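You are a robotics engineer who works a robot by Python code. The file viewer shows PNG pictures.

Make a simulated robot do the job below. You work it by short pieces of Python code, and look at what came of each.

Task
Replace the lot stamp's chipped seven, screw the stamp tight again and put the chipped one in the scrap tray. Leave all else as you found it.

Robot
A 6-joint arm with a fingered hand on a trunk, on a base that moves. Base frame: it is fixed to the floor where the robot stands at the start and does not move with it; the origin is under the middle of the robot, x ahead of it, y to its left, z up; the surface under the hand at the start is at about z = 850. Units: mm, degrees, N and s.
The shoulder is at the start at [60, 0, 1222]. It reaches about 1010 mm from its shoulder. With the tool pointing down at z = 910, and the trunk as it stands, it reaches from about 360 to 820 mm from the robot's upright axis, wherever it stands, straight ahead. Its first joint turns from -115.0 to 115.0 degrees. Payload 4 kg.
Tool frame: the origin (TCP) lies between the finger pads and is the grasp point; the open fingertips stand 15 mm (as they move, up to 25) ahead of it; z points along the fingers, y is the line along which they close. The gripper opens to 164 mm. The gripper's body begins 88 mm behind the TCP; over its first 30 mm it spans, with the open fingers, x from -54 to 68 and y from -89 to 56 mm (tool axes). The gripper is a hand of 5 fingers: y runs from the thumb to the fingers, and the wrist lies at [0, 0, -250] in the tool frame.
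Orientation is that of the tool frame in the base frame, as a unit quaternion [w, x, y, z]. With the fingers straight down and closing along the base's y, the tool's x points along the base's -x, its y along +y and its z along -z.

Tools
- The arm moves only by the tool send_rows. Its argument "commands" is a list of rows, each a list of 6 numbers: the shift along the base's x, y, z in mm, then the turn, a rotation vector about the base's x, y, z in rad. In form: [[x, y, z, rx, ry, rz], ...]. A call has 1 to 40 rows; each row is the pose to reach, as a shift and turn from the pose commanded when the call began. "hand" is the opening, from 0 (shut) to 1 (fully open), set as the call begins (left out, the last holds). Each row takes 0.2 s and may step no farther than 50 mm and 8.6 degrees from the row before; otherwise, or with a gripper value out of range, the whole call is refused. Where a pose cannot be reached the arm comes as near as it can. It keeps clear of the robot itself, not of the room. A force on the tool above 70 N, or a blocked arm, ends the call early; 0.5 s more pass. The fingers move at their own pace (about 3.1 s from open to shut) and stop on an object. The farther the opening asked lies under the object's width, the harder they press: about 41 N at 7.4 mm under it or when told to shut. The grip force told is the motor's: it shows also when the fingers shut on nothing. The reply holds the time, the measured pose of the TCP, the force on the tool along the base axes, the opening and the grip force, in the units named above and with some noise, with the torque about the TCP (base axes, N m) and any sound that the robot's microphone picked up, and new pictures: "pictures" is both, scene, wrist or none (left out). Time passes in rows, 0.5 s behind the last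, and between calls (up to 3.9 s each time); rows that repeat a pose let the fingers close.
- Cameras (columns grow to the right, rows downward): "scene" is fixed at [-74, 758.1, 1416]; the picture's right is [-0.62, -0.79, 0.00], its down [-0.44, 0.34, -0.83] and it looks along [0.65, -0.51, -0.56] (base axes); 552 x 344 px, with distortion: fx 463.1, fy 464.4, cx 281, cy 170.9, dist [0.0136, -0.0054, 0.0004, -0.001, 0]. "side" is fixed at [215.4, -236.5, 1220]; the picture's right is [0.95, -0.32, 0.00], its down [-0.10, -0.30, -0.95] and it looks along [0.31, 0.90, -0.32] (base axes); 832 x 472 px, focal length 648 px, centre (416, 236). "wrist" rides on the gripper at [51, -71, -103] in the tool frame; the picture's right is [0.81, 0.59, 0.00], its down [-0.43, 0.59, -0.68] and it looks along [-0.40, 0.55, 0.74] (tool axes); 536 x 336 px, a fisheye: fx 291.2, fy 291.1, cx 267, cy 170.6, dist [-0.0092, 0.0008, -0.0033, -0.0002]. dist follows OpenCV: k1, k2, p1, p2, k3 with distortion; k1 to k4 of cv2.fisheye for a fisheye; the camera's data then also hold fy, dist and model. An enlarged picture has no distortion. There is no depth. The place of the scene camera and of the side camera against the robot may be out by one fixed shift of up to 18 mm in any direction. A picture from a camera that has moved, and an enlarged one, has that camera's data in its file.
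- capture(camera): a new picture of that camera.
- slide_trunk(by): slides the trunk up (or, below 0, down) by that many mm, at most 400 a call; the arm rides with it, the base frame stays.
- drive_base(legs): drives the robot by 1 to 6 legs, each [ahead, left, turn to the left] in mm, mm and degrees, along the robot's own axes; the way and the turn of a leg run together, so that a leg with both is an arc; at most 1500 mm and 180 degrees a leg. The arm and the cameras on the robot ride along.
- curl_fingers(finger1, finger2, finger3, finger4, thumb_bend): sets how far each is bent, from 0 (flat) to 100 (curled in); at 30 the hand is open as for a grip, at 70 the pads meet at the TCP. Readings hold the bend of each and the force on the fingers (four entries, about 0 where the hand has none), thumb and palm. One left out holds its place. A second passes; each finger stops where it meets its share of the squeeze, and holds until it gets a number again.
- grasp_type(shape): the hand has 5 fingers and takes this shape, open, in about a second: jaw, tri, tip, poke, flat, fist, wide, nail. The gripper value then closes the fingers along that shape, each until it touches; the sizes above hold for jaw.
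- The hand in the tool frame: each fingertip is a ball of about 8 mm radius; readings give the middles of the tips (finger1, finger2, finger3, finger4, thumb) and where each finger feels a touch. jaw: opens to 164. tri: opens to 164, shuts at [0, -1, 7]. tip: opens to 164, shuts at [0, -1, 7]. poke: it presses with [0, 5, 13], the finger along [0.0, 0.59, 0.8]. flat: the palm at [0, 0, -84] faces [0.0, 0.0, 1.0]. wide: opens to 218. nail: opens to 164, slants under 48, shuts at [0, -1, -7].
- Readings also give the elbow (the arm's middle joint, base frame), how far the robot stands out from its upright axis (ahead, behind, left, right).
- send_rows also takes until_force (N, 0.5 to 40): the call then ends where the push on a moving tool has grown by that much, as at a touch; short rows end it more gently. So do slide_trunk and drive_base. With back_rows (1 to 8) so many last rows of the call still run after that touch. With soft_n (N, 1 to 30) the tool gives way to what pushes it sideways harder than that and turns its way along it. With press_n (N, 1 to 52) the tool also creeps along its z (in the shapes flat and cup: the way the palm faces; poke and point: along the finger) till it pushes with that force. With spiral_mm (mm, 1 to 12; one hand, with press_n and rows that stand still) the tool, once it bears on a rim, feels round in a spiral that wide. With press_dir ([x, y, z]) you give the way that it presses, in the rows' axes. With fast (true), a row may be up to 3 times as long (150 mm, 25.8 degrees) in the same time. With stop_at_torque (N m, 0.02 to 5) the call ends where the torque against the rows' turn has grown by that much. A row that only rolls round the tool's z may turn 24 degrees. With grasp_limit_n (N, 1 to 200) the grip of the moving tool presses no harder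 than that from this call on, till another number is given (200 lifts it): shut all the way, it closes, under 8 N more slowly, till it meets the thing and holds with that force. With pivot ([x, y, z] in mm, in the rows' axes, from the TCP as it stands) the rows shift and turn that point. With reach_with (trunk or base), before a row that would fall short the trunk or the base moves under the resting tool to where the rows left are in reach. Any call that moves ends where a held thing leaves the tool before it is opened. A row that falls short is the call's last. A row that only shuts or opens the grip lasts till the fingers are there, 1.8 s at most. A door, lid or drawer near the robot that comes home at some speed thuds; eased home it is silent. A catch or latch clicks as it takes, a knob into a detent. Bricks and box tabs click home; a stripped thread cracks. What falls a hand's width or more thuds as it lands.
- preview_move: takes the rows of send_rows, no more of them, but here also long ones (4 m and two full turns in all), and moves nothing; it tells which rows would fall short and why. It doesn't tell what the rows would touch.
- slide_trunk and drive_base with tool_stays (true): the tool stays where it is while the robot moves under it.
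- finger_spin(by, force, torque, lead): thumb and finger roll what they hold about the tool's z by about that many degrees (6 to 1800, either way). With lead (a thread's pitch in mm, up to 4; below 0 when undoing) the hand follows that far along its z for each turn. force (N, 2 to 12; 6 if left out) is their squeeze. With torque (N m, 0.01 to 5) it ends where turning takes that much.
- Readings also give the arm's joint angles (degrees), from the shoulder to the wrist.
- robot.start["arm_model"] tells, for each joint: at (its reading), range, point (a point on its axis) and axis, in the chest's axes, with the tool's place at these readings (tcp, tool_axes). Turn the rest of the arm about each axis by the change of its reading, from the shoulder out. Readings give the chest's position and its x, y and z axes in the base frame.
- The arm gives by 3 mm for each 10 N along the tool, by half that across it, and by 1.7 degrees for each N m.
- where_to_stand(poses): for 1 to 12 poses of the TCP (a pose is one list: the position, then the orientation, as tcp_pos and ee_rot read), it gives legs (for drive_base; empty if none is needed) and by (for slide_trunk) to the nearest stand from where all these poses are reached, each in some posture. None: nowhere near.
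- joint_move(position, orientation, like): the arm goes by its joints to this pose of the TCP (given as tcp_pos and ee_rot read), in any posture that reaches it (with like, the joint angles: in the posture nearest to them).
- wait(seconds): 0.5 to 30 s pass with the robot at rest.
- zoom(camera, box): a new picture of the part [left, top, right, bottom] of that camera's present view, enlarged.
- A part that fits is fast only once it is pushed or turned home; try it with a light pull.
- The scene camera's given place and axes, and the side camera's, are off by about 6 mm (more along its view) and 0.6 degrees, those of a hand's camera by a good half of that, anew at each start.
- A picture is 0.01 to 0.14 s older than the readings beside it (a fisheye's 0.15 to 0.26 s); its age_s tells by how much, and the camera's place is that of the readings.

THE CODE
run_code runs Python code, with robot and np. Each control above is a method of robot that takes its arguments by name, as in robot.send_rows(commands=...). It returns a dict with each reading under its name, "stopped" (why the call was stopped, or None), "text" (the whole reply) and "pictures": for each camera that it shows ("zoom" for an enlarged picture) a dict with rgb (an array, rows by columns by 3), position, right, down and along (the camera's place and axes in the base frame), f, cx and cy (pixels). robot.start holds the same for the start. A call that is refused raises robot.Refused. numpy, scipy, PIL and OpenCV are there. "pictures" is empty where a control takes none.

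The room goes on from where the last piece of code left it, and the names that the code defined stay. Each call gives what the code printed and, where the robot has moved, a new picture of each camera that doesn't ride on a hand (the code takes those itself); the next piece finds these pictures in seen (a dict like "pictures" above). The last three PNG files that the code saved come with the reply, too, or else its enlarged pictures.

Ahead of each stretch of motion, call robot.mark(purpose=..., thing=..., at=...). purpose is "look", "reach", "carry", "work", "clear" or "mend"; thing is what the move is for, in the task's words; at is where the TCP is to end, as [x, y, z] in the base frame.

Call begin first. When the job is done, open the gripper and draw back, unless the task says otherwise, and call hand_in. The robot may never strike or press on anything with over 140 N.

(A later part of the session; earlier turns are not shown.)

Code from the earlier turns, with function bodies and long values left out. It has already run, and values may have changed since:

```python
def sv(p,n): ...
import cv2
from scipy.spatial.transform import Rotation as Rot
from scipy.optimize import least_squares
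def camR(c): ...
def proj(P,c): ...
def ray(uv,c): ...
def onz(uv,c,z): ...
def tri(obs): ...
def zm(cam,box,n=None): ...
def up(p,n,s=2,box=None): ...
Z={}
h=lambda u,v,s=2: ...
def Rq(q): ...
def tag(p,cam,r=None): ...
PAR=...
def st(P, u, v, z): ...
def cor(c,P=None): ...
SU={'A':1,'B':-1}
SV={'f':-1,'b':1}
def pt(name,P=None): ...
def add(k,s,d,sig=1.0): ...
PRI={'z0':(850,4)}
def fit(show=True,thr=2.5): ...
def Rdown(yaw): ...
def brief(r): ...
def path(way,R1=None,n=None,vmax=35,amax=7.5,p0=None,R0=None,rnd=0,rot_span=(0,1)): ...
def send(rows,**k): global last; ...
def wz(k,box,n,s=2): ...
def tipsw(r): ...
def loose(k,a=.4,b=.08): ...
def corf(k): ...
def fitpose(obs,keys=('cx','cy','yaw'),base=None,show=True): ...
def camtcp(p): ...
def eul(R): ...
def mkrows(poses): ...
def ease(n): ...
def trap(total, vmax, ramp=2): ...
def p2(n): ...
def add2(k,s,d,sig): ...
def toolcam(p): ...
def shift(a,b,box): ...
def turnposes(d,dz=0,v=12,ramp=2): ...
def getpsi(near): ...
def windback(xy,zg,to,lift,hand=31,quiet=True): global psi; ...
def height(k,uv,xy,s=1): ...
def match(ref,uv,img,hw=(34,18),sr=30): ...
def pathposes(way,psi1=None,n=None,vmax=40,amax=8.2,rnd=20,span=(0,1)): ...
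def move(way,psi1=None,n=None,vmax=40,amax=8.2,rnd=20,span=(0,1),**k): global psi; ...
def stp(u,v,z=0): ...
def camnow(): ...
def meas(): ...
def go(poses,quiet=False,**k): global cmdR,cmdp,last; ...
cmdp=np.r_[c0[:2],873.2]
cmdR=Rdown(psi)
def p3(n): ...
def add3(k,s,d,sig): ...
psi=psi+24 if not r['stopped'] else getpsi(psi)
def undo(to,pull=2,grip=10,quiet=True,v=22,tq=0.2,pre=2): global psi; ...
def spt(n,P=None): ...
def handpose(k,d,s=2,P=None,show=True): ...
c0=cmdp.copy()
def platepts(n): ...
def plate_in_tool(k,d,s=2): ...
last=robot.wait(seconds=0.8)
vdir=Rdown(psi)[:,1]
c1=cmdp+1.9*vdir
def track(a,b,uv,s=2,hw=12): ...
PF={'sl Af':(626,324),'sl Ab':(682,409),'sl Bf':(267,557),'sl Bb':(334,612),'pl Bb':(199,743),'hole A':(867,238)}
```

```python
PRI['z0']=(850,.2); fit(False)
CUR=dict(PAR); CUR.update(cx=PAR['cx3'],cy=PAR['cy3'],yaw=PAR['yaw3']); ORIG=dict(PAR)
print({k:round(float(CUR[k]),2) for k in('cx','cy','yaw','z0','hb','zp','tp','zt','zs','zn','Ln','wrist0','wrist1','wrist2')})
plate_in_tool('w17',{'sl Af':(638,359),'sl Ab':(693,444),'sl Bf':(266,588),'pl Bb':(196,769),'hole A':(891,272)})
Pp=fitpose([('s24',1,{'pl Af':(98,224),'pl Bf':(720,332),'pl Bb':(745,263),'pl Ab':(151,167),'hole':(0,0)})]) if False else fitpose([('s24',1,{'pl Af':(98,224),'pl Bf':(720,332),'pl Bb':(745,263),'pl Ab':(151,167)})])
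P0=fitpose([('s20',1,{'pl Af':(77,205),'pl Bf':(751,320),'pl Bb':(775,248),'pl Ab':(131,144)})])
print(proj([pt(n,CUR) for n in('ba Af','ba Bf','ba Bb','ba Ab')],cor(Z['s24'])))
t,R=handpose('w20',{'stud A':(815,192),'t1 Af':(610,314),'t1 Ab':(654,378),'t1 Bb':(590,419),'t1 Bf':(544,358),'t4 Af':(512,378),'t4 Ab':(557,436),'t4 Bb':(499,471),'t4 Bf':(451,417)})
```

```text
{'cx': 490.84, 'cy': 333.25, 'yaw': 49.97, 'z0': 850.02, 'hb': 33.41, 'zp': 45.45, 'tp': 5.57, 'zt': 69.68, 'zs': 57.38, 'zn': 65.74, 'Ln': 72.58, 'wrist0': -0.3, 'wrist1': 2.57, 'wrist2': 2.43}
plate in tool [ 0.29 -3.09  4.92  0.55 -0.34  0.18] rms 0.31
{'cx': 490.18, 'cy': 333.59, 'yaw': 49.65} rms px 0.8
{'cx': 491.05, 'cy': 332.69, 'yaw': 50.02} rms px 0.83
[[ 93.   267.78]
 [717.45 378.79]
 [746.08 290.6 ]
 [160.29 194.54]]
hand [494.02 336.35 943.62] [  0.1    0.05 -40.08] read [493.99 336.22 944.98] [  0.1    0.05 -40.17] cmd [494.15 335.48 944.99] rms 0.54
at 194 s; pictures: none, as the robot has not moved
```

```python
psi=CUR['yaw']-90
G=stp(1.2,3)
robot.mark(purpose='mend',thing='grip the plate anew, deeper',at=[float(G[0]),float(G[1]),897.5])
cmdp=np.array([494.0,336.2,945.0])
r=move([np.r_[G[:2],925],np.r_[G[:2],898.3]],psi1=psi-0.2,n=7,hand=57/164,grasp_limit_n=14)
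assert not r['stopped'] and np.linalg.norm(r['wrist_force'])<4
last=robot.curl_fingers(finger1=0,finger2=70,finger3=70,finger4=0,thumb_bend=70); brief(last); print(last['bend'])
wz('w21',[120,20,440,300],'a.png')
Z['s25']=tag(zm('side',[378,270,578,395],'b.png'),'side')
```

```text
t 195.5 tcp [491.4, 338.0, 897.4] rot [  0.11   0.04 -40.24] F [-0.6, 0.4, -0.2] T [0.01, 0.02, 0.0] w 56.0 gf 0.1 ff [0.0, 0.0, 0.0, 0.0, 0.0, 0.1] stopped None
   tips [[113.1, -37.0, -11.9], [21.9, 29.3, 7.7], [-20.0, 28.5, 6.6], [-111.2, -36.7, -9.5], [-0.2, -36.2, 7.6]]
    ["joints allow a turn about the tool's z of: [180.0, -160.0]"]
t 196.7 tcp [491.4, 337.7, 903.0] rot [ -0.04   0.11 -40.24] F [-0.5, -0.9, 9.1] T [-0.16, 0.11, 0.02] w 107.7 gf 8.9 ff [0.0, 2.2, 3.4, 0.0, 12.0, 0.0] stopped None
   tips [[119.1, -37.4, -17.0], [20.7, 28.3, 10.7], [-18.5, 27.8, 11.8], [-118.5, -38.4, -17.1], [-0.1, -28.9, 11.8]]
    ['mean force: [-0.28, -0.54, 4.57]', 'touch: [-, [23.5, 24.9, 19.1], [-22.1, 24.6, 19.1], -, [0.0, -27.5, 15.8]]']
[0.0, 56.0, 56.0, 0.0, 64.0]
at 197 s; pictures: scene, side, a.png, b.png
```

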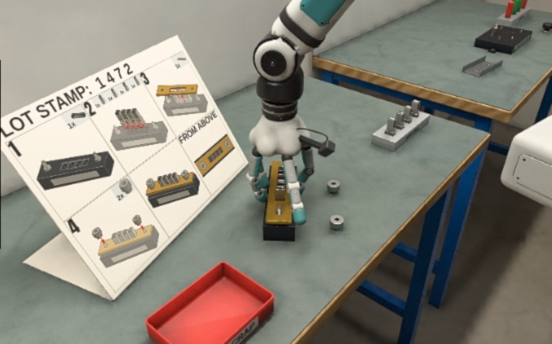

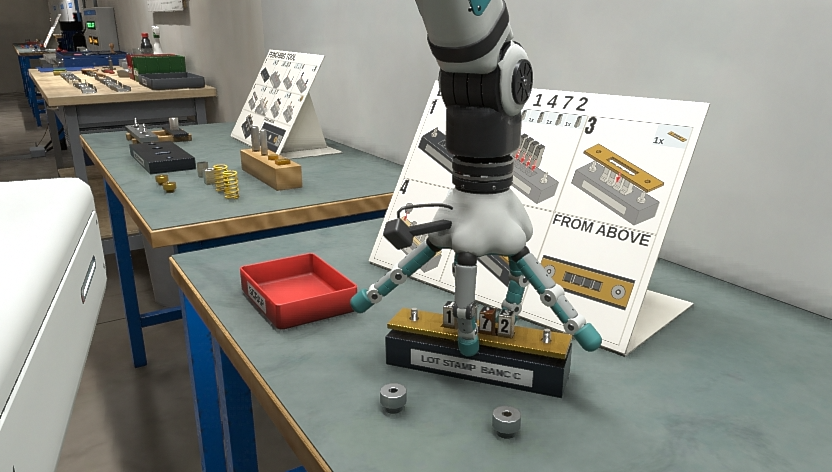

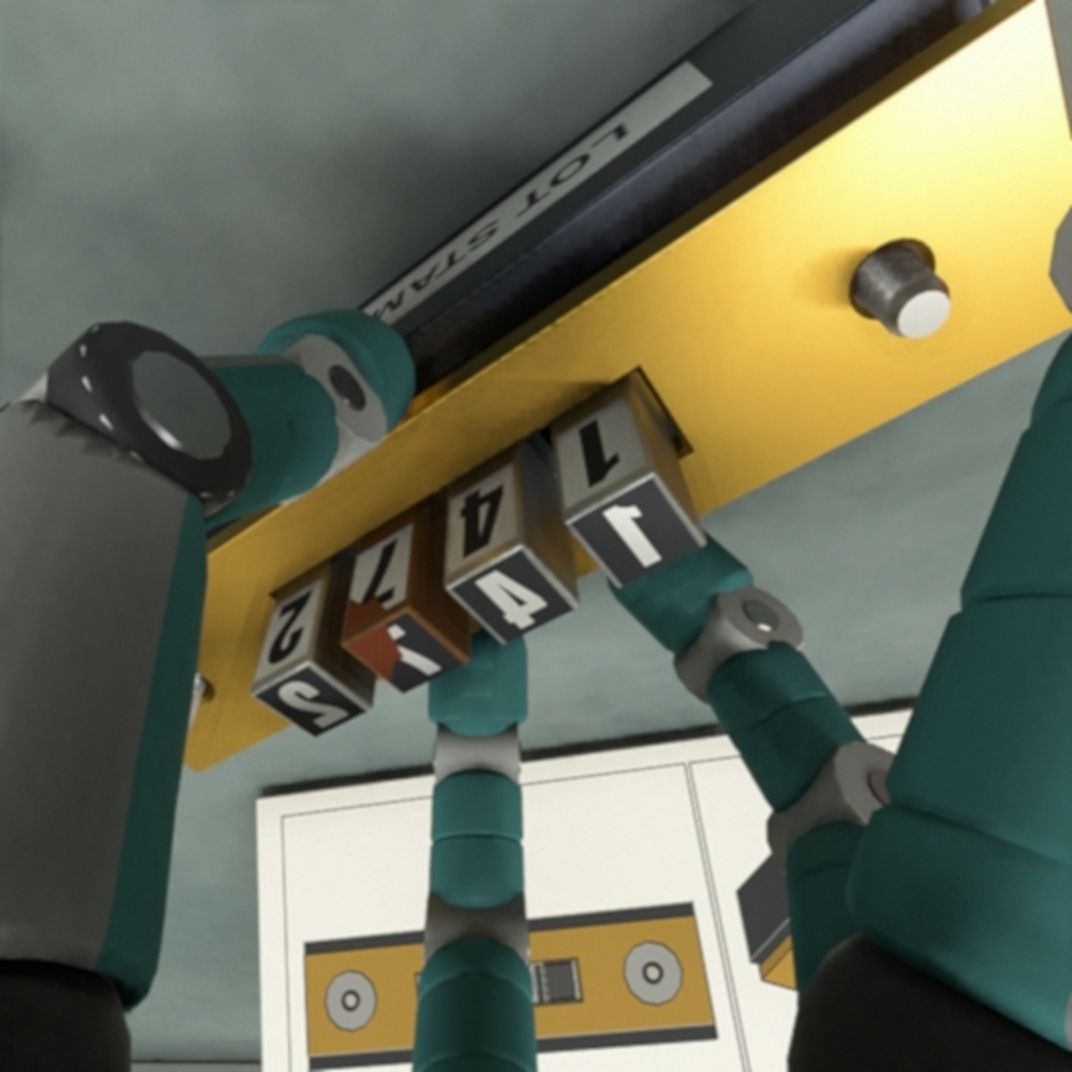

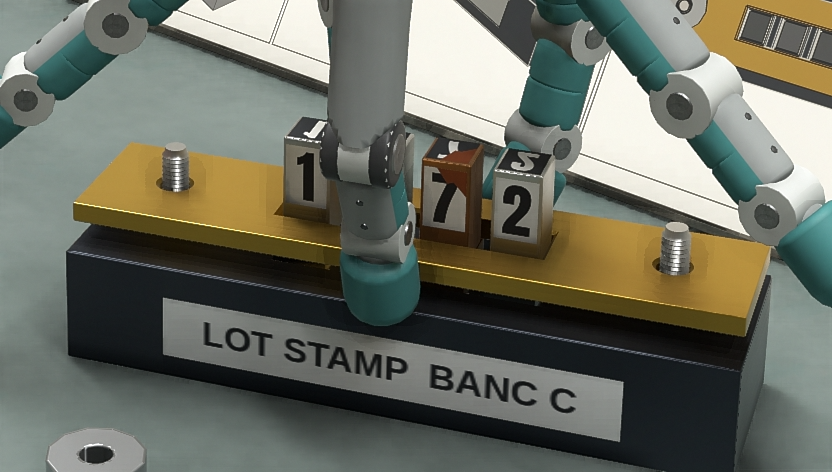

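```python
c1=cmdp+[0,0,4.0]
r=go([(cmdp+[0,0,2],cmdR),(c1,cmdR),(c1,cmdR),(c1,cmdR)]); print(r['bend'])
wz('w22',[120,20,440,300],'a.png')
Z['s26']=tag(zm('side',[378,270,578,395],'b.png'),'side')
Z['c6']=tag(zm('scene',[240,170,332,228]),'scene'); up(Z['c6'],'c.png')
```

```text
t 197.5 tcp [490.9, 337.0, 903.4] rot [  0.     0.   -40.13] F [-1.0, -1.0, 2.0] T [-0.09, 0.05, 0.07] w 108.2 gf 5.9 ff [0.1, 2.0, 2.1, 0.0, 7.3, 0.0] stopped None
   tips [[118.6, -37.9, -18.7], [20.0, 27.3, 10.9], [-20.4, 27.4, 11.8], [-118.6, -37.5, -16.6], [0.0, -30.0, 12.8]]
    ['mean force: [-1.15, -1.31, 2.29]', 'touch: [-, [22.9, 24.3, 19.3], [-22.5, 23.9, 19.2], -, [0.0, -26.1, 15.3]]', "joints allow a turn about the tool's z of: [180.0, -160.0]"]
[0.0, 56.0, 56.0, 0.0, 65.0]
at 198 s; pictures: scene, side, a.png, b.png, c.png
```

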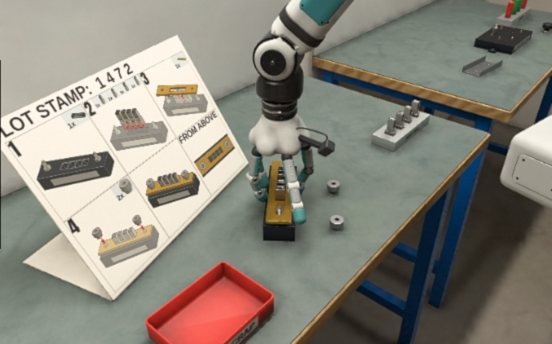

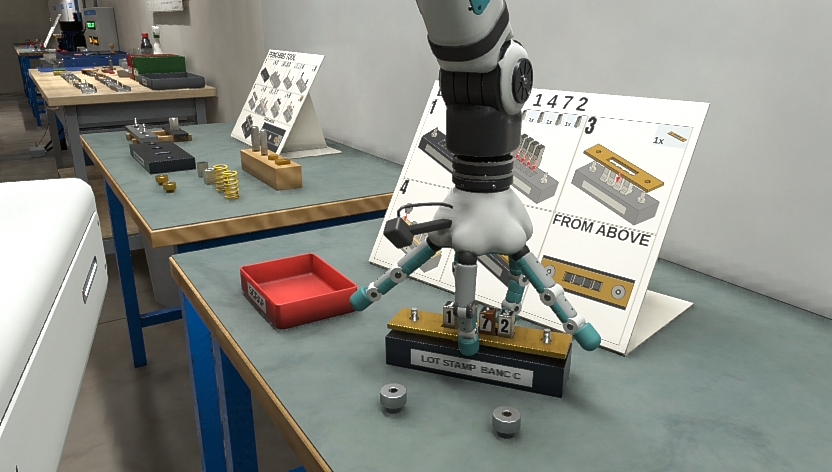

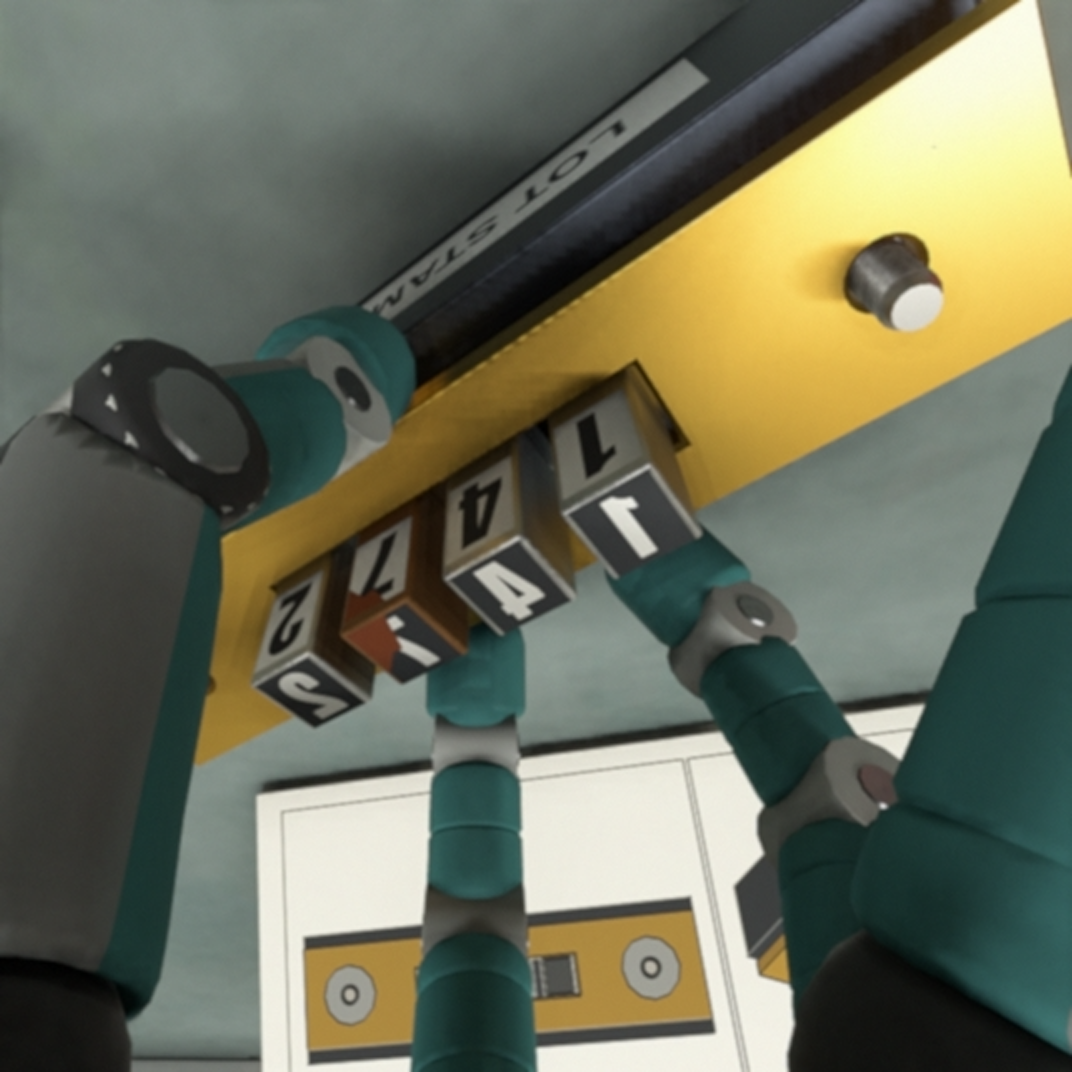

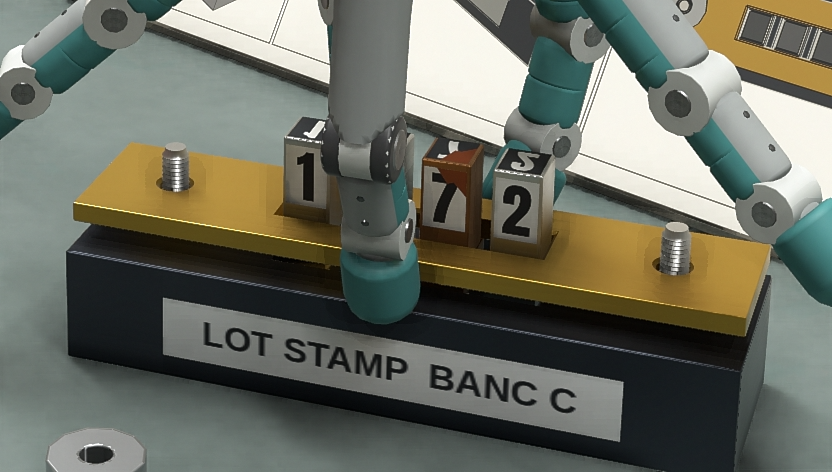

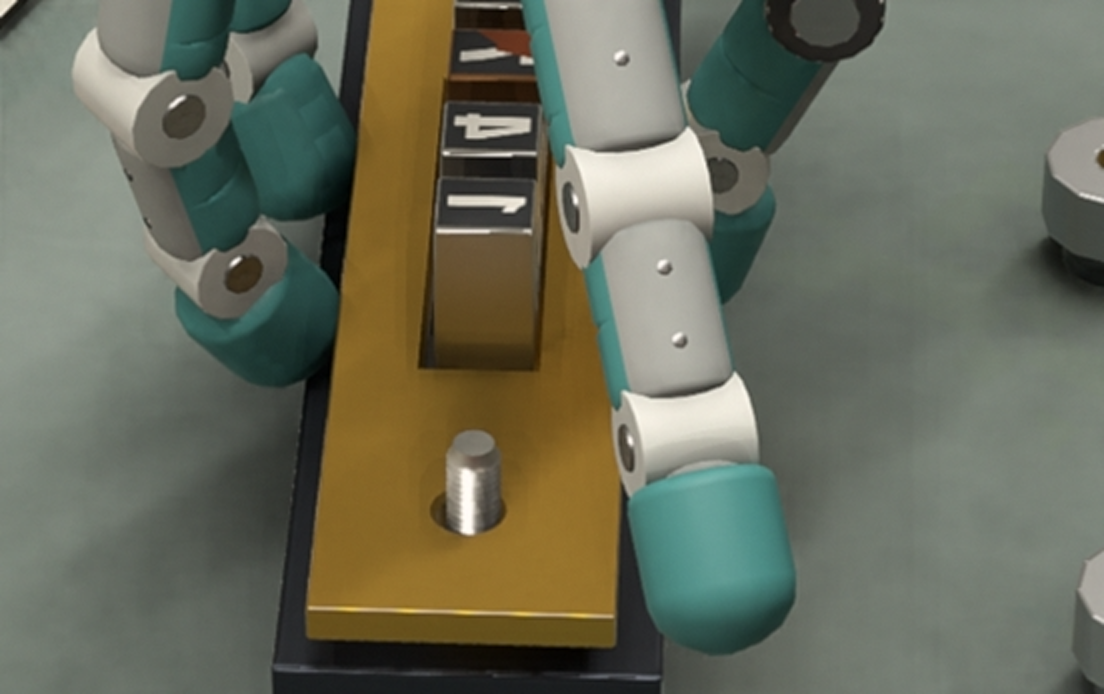

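```python
last=robot.curl_fingers(finger2=70,finger3=70); brief(last); print(last['bend'])
wz('w23',[120,20,440,300],'a.png')
Z['s27']=tag(zm('side',[378,270,578,395],'b.png'),'side')
Z['c7']=tag(zm('scene',[240,170,332,228]),'scene'); up(Z['c7'],'c.png')
```

```text
t 198.5 tcp [492.3, 338.5, 904.2] rot [  0.11   0.04 -40.13] F [-2.1, -1.4, 3.5] T [-0.09, 0.03, 0.04] w 108.3 gf 7.2 ff [0.0, 2.1, 3.0, 0.2, 9.6, 0.1] stopped None
   tips [[118.6, -37.9, -18.7], [19.6, 28.1, 12.7], [-18.7, 28.2, 13.3], [-113.8, -36.7, -11.8], [-0.4, -28.8, 12.7]]
    ['mean force: [-1.49, -1.38, 2.75]', 'touch: [-, [22.3, 24.4, 18.2], [-21.0, 23.9, 18.1], -, [0.9, -25.0, 15.6]]']
[0.0, 56.0, 56.0, 0.0, 66.0]
at 199 s; pictures: scene, side, a.png, b.png, c.png
```

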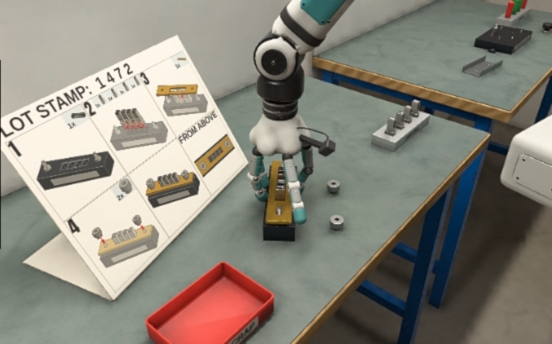

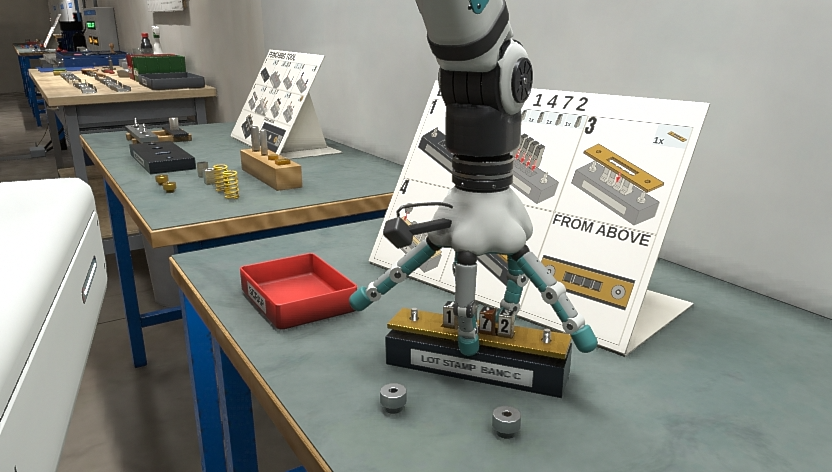

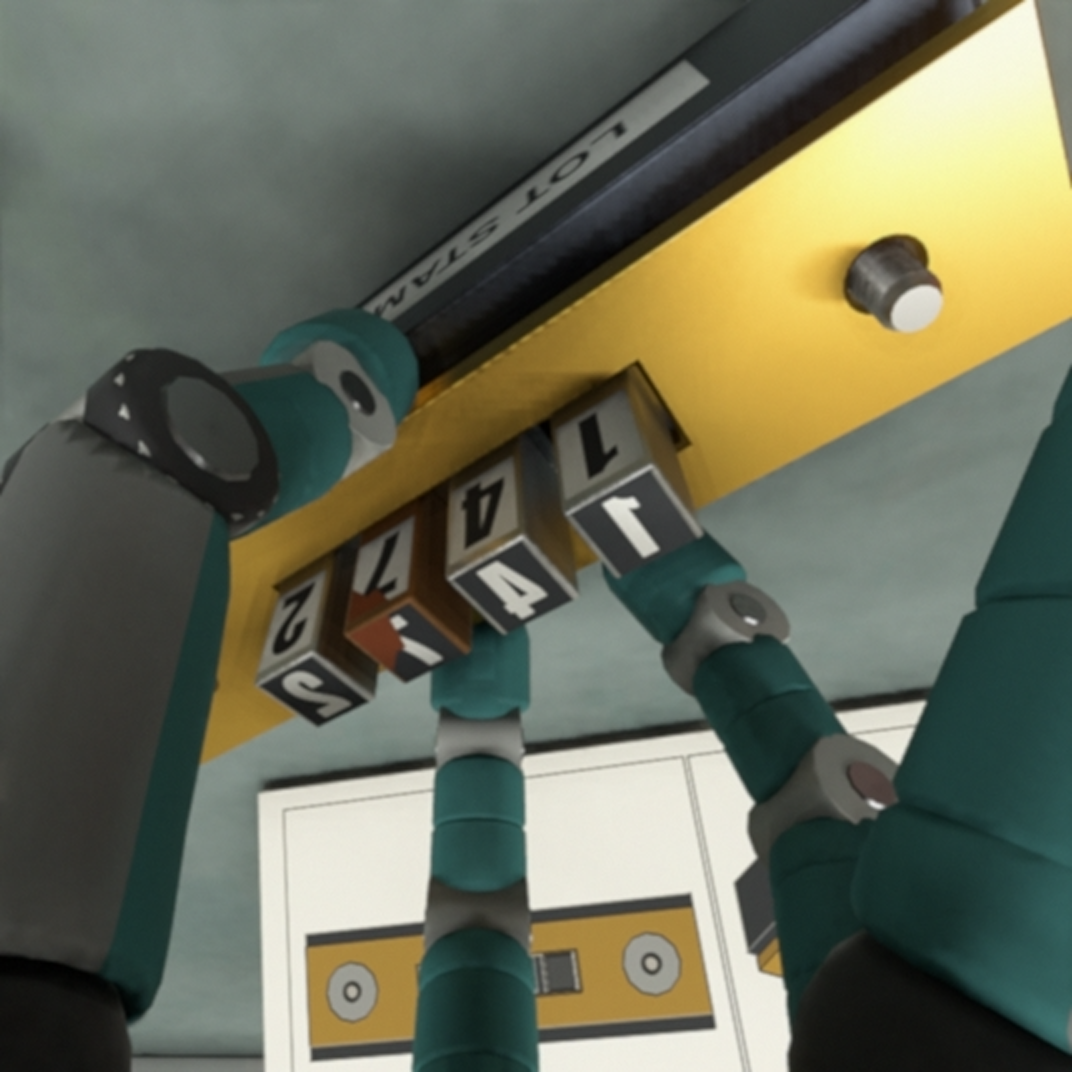

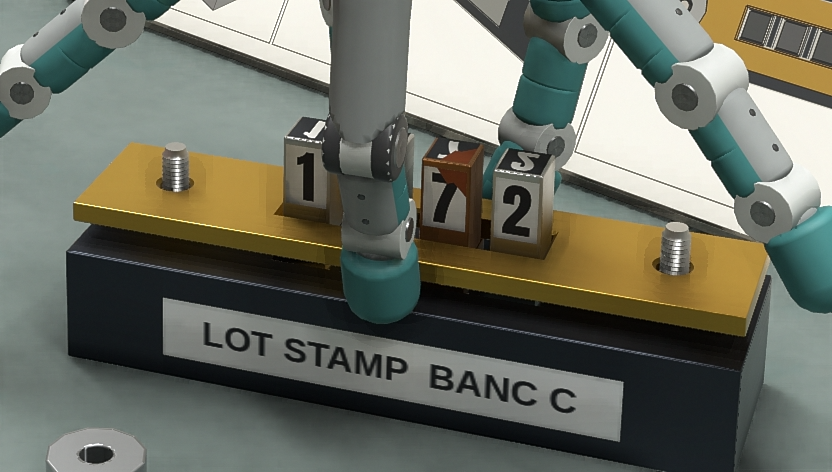

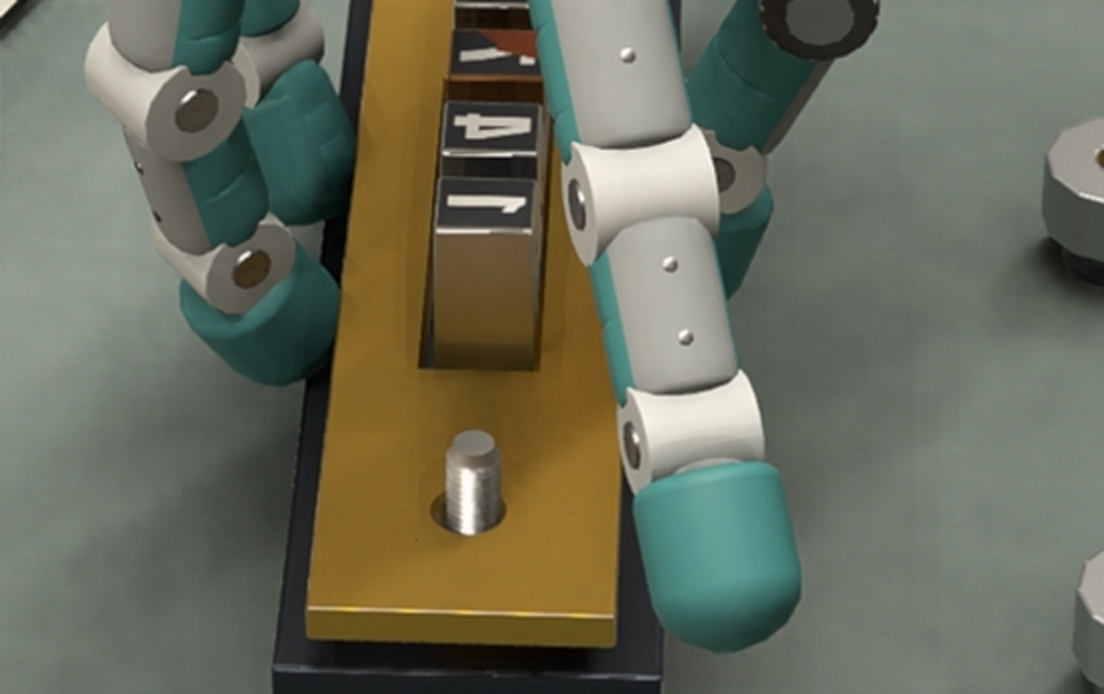

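```python
TY={'t1 Af':(651,461),'t1 Ab':(701,536),'t1 Bb':(620,578),'t1 Bf':(564,510),'t4 Af':(524,536),'t4 Ab':(578,597),'t4 Bb':(505,634),'t4 Bf':(447,578),'t2 Af':(313,650),'t2 Ab':(376,694),'t2 Bb':(319,727),'t2 Bf':(256,686),'stud A':(917,307)}
t,R=handpose('w23',TY)
G=stp(1.2,0)
r=go([(cmdp+[0,0,0],cmdR),(np.r_[(cmdp[:2]+G[:2])/2,901.5],cmdR),(np.r_[G[:2],900.0],cmdR),(np.r_[G[:2],899.6],cmdR)],hand=65/164)
assert not r['stopped'] and np.linalg.norm(r['wrist_force'])<4
wz('w24',[120,20,440,300],'a.png')
```

```text
hand [492.03 335.58 902.75] [  0.09  -0.07 -40.22] read [491.09 336.75 903.06] [  0.1   -0.05 -40.07] cmd [491.85 336.32 902.3 ] rms 0.78
t 200.9 tcp [490.1, 334.7, 900.3] rot [  0.36   0.01 -40.13] F [0.2, -0.6, -1.1] T [0.04, -0.02, -0.01] w 65.0 gf 0.0 ff [0.0, 0.0, 0.1, 0.0, 0.1, 0.1] stopped None
   tips [[112.8, -36.4, -10.4], [23.6, 32.9, 7.3], [-24.0, 33.6, 7.6], [-112.8, -37.6, -10.4], [0.0, -41.0, 7.4]]
    ["joints allow a turn about the tool's z of: [180.0, -160.0]"]
at 201 s; pictures: scene, side, a.png
```

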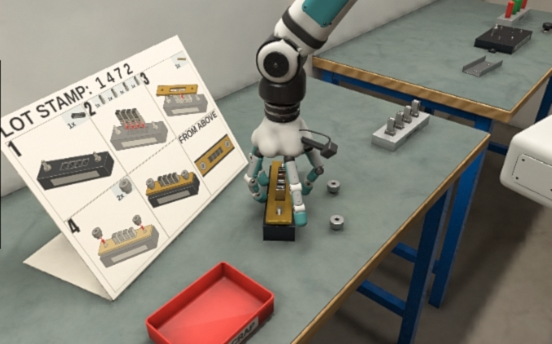

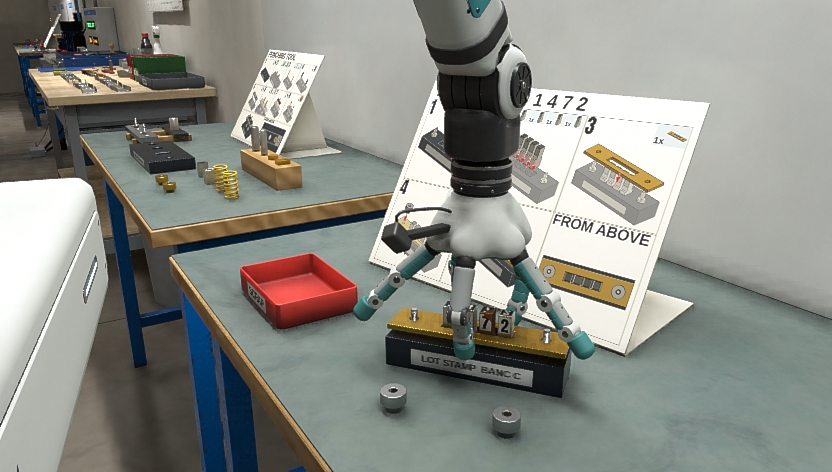

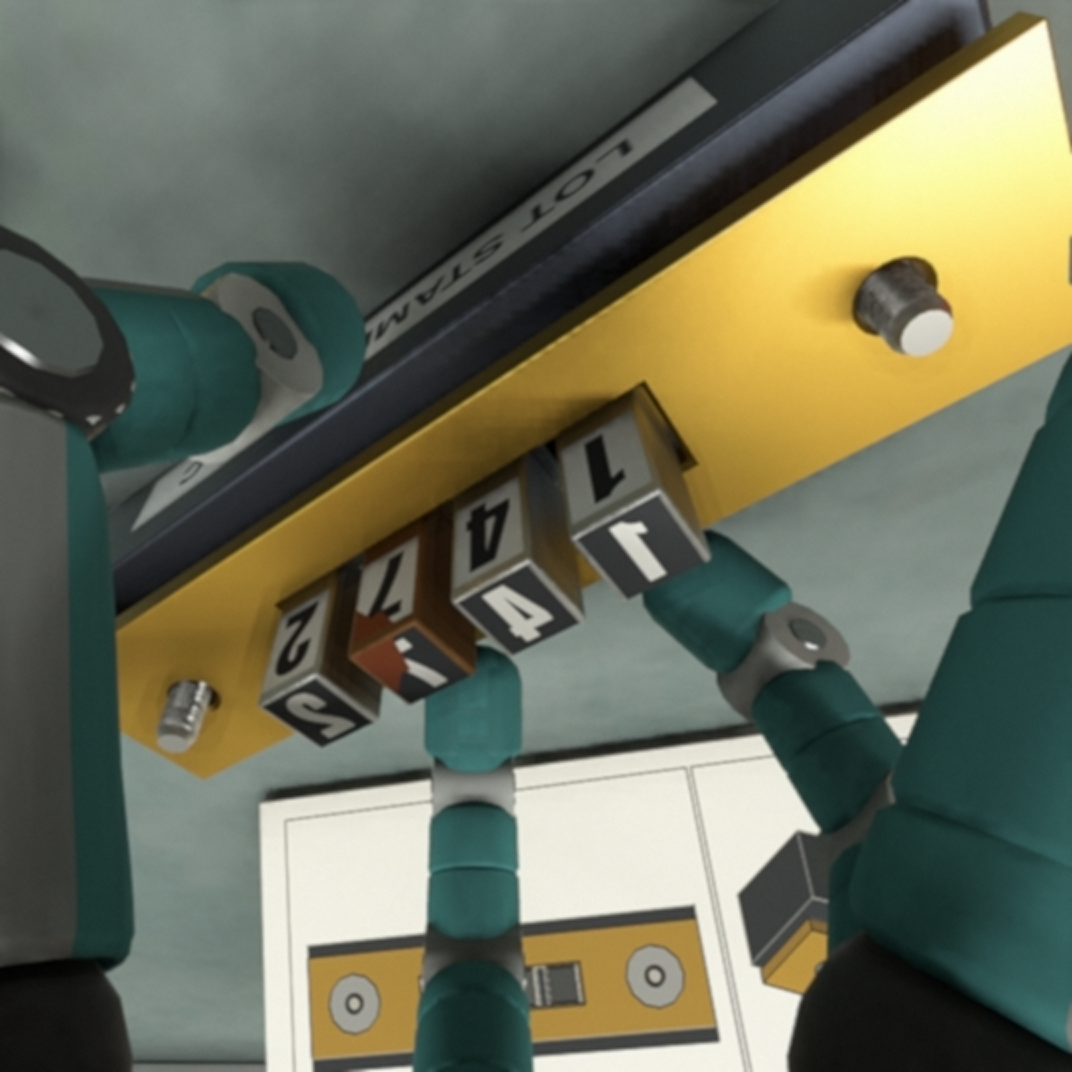

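```python
t,R=handpose('w24',{'t1 Af':(658,487),'t1 Ab':(711,559),'t1 Bb':(629,600),'t1 Bf':(570,535),'t4 Af':(526,558),'t4 Ab':(584,618),'t4 Bb':(511,654),'t4 Bf':(451,599),'t2 Af':(318,670),'t2 Ab':(380,714),'t2 Bb':(323,746),'t2 Bf':(261,706),'stud A':(927,333),'stud B':(174,740)})
dz=np.clip(898.6-t[2],-2,1); print(dz)
c1=cmdp+[0,0,dz]
r=go([(c1,cmdR)]*5,hand=30/164,grasp_limit_n=14)
wz('w25',[120,20,440,300],'a.png')
Z['s28']=tag(zm('side',[378,270,578,395],'b.png'),'side')
```

```text
hand [490.36 334.37 900.09] [  0.15  -0.03 -40.08] read [489.11 333.3  899.79] [  0.16   0.01 -40.14] cmd [489.92 334.02 899.6 ] rms 0.94
-1.4867584692171931
t 202.4 tcp [489.5, 336.3, 898.6] rot [  0.36   0.01 -40.24] F [0.8, 1.8, 0.5] T [0.02, 0.0, -0.02] w 48.6 gf 13.8 ff [0.0, 6.8, 7.2, 0.0, 10.5, 0.0] stopped None
   tips [[102.6, -32.8, -2.4], [18.1, 25.9, 6.4], [-16.9, 25.8, 5.8], [-101.8, -33.0, -2.4], [-0.3, -28.3, 5.2]]
    ['mean force: [1.07, 1.71, 1.16]', 'touch: [-, [17.9, 20.8, 5.9], [-16.6, 20.9, 5.7], -, [-0.4, -23.4, 5.4]]', "joints allow a turn about the tool's z of: [180.0, -160.0]"]
at 202 s; pictures: scene, side, a.png, b.png
```

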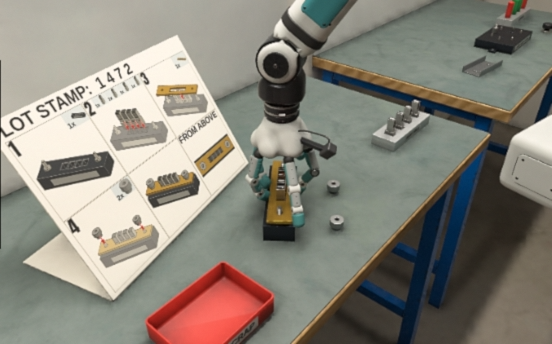

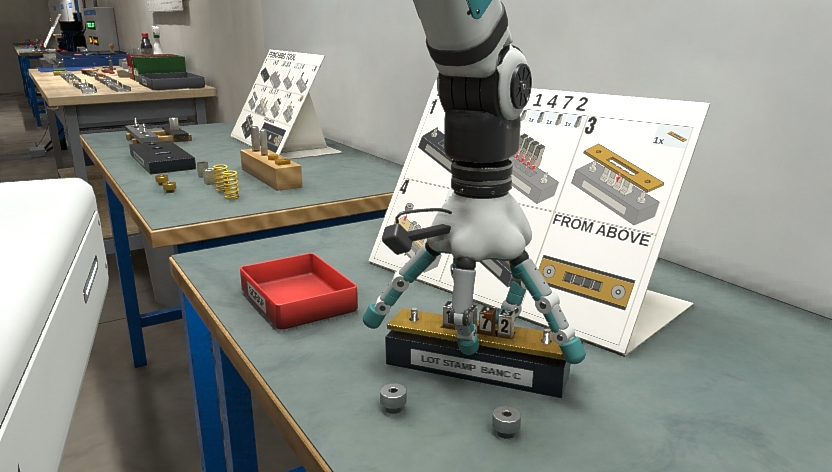

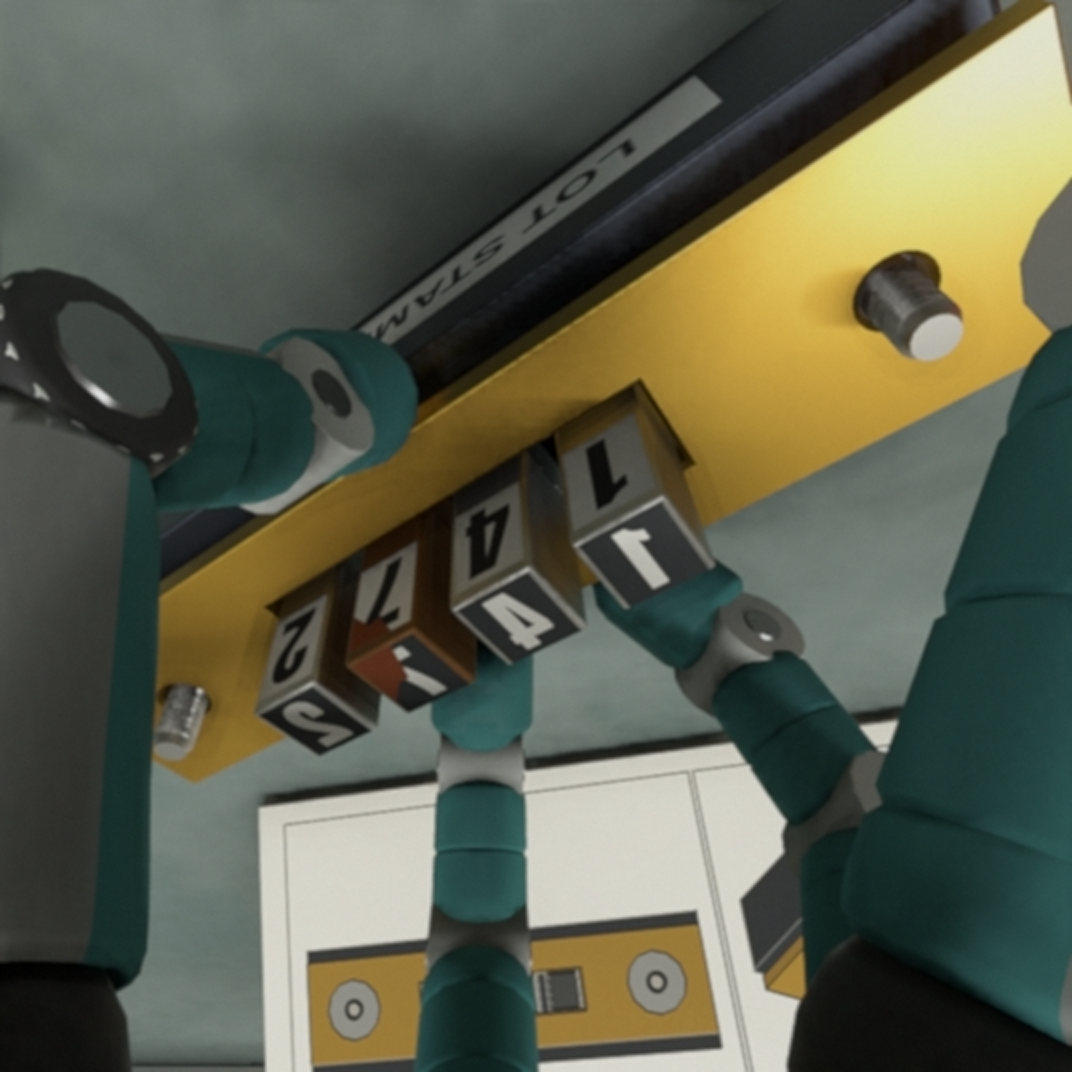

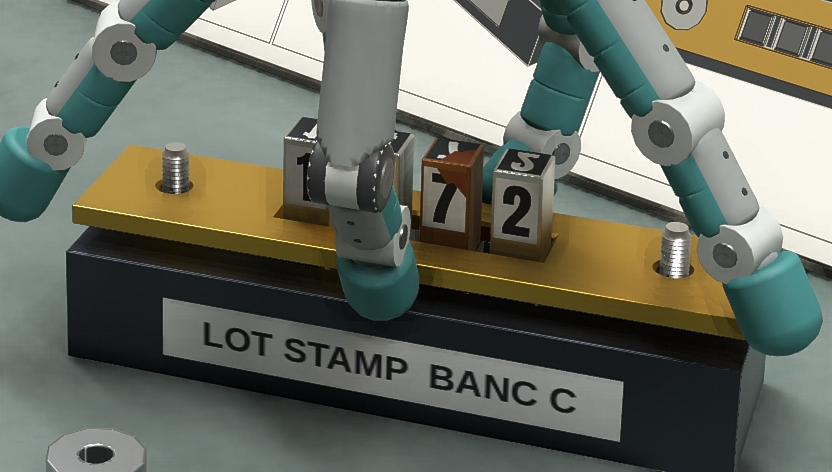

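```python
t,R=handpose('w25',{'t1 Af':(660,495),'t1 Ab':(714,567),'t1 Bb':(628,610),'t1 Bf':(573,545),'t4 Af':(526,565),'t4 Ab':(585,626),'t4 Bb':(510,665),'t4 Bf':(450,609),'t2 Af':(315,680),'t2 Ab':(379,723),'t2 Bb':(320,756),'t2 Bf':(256,714),'stud A':(936,337),'stud B':(171,748)})
PF={'sl Af':(641,379),'sl Ab':(695,464),'sl Bf':(265,607),'pl Bb':(196,783),'pl Af':(1054,5),'hole A':(898,291)}
x=plate_in_tool('w25',PF)
pc=t+R@x[:3]; udir=Rdown(CUR['yaw']-90)[:,0]; vdir=Rdown(CUR['yaw']-90)[:,1]
off=pc-stp(0,0,CUR['zp']); print('plate off u,v,z',off@udir,off@vdir,off[2])
corr=-np.r_[off[:2],0]+0.4*vdir; print(corr)
c1=cmdp+corr
robot.mark(purpose='carry',thing='plate onto the two nuts on the bench',at=[425.6,254.4,879.])
r=go([(c1+[0,0,d],cmdR) for d in (0,2,7,12)])
wz('w26',[120,20,440,300],'a.png')
Z['s29']=tag(zm('side',[378,270,578,395],'b.png'),'side')
```

```text
hand [490.8  334.64 897.82] [  0.42  -0.09 -40.16] read [491.52 334.48 899.87] [  0.45  -0.02 -40.26] cmd [489.92 334.02 898.11] rms 0.92
plate in tool [-0.55 -1.74  1.77  0.58 -0.2  -0.03] rms 0.37
plate off u,v,z 0.3702576688732002 -0.6825243201498931 0.5654273808711423
[0.98 0.59 0.  ]
t 203.6 tcp [490.4, 335.7, 907.4] rot [  0.25  -0.03 -40.24] F [1.5, 1.6, -2.8] T [-0.01, -0.02, -0.03] w 48.3 gf 14.3 ff [1.5, 8.5, 6.9, 1.0, 10.4, 0.1] stopped None
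   tips [[90.5, -30.4, 4.3], [18.1, 25.9, 6.4], [-16.9, 25.8, 5.8], [-90.9, -29.9, 4.1], [-0.3, -28.3, 5.2]]
    ['touch: [[90.5, -24.3, 4.4], [18.0, 20.0, 6.1], [-17.3, 21.2, 6.0], [-91.4, -23.2, 4.6], [0.0, -24.0, 4.5]]', "joints allow a turn about the tool's z of: [180.0, -160.0]"]
at 204 s; pictures: scene, side, a.png, b.png
```

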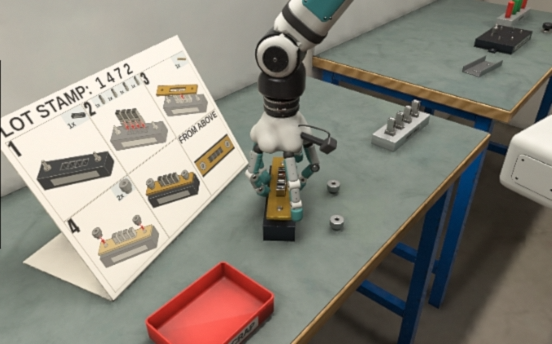

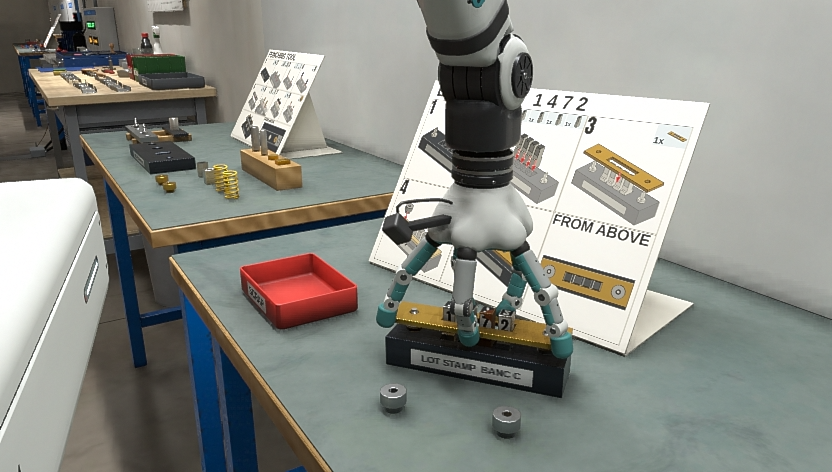

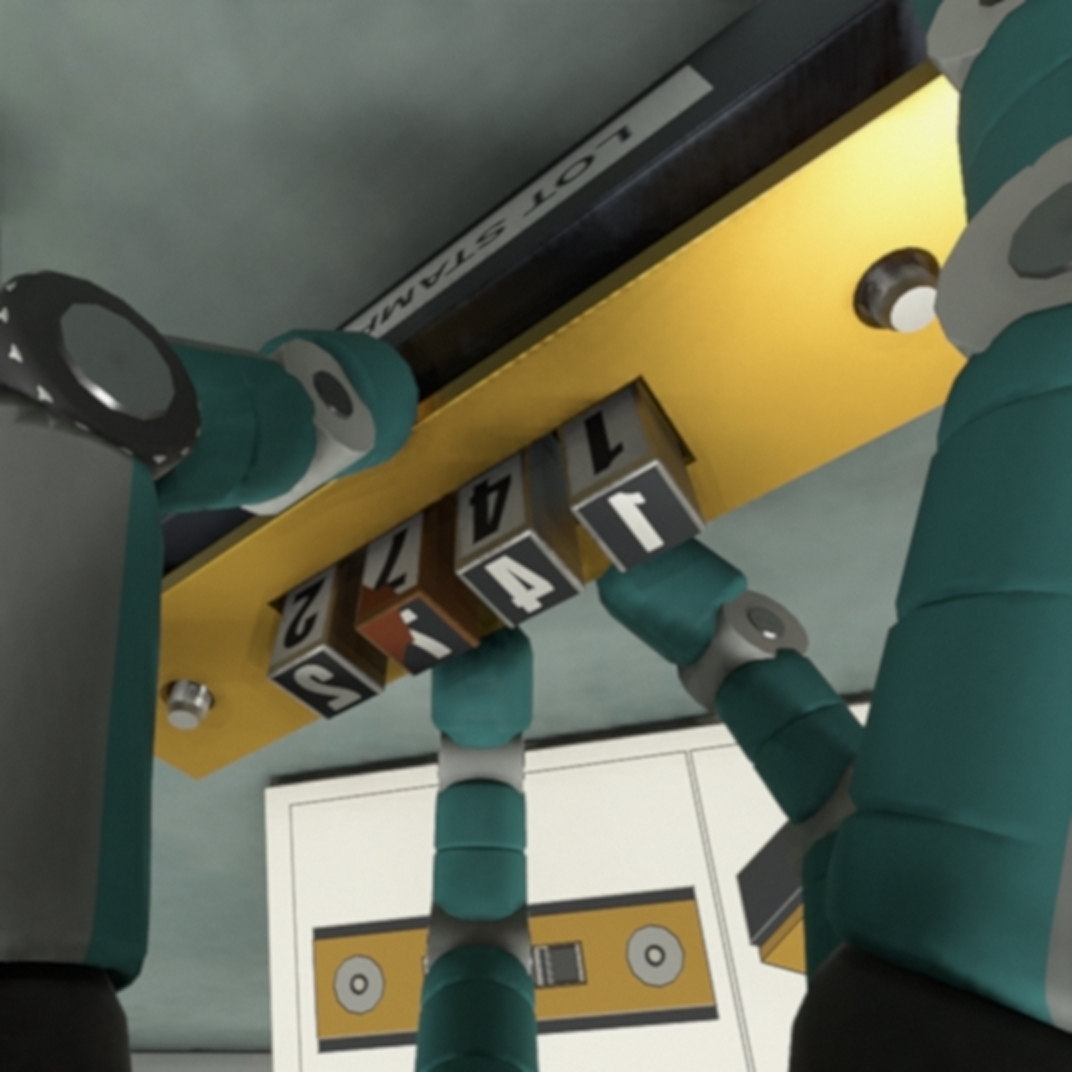

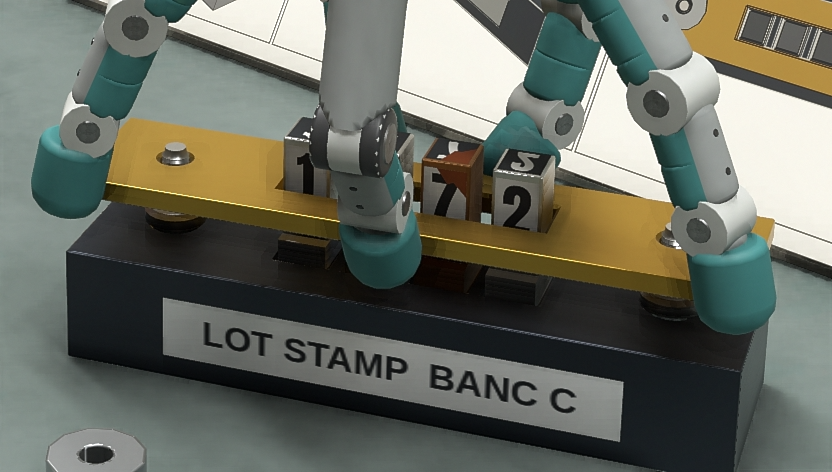

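```python
bA=tri([((323,351),cor(Z['s16'])),(h(518,565),cor(Z['c5']))])[0]; bB=tri([((449,203),cor(Z['s18'])),(h(489,271),cor(Z['c5']))])[0]
mid=(bA+bB)/2; T=mid+0.55*udir+1.7*vdir; print(bA,bB,T)
c1=cmdp+0.5*vdir
poses=pathposes([np.r_[c1[:2],956],np.r_[T[:2],956],np.r_[T[:2],886]],psi1=-40,n=14,rnd=22)
r=go(poses); psi=-40
assert not r['stopped']
c0=cmdp.copy()
r=go([(c0-[0,0,d],cmdR) for d in (2.5,4.5,6,7.5,9,10,11,12)],until_force=3.0)
print(cmdp,meas())
wz('w27',[120,20,440,300],'a.png')
Z['s30']=tag(zm('side',[340,340,560,465],'b.png'),'side')
```

```text
[382.81 290.03 869.18] [468.31 218.58 869.76] [426.23 255.96 869.47]
t 206.7 tcp [426.6, 257.3, 887.9] rot [  0.25  -0.03 -40.24] F [-0.2, -0.4, -3.9] T [0.01, 0.03, 0.0] w 48.3 gf 14.5 ff [2.1, 8.7, 6.5, 1.3, 12.0, 0.1] stopped None
   tips [[89.7, -31.0, 4.3], [19.4, 25.1, 6.5], [-17.3, 25.2, 5.9], [-89.7, -31.2, 3.8], [0.9, -28.9, 5.2]]
    ['touch: [[90.1, -24.2, 3.8], [18.7, 19.5, 6.1], [-17.6, 19.9, 5.7], [-89.8, -23.2, 4.5], [-0.3, -24.1, 5.9]]', "joints allow a turn about the tool's z of: [180.0, -150.0]"]
t 208.3 tcp [424.9, 257.0, 880.2] rot [  0.25  -0.03 -40.24] F [0.4, 0.0, -2.1] T [-0.05, 0.02, -0.03] w 49.0 gf 13.7 ff [1.9, 8.9, 6.6, 1.7, 12.4, 0.1] stopped stopped in row 6: the force on the tool changed by as much as was asked; the commanded pose now lies on the row's line, as far along as the tool got
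   tips [[89.7, -31.0, 4.3], [19.4, 25.1, 6.5], [-17.3, 25.2, 5.9], [-89.7, -31.2, 3.8], [0.3, -30.5, 6.7]]
    ['touch: [[90.1, -25.3, 4.2], [19.1, 19.6, 6.5], [-17.5, 19.5, 5.5], [-89.7, -23.7, 3.6], [0.1, -24.4, 6.1]]', "joints allow a turn about the tool's z of: [180.0, -150.0]", "stopped in row 6: the force on the tool changed by as much as was asked; the commanded pose now lies on the row's line, as far along as the tool got"]
[426.23 255.96 879.73] [426.18 255.89 879.73]
at 208 s; pictures: scene, side, a.png, b.png
```

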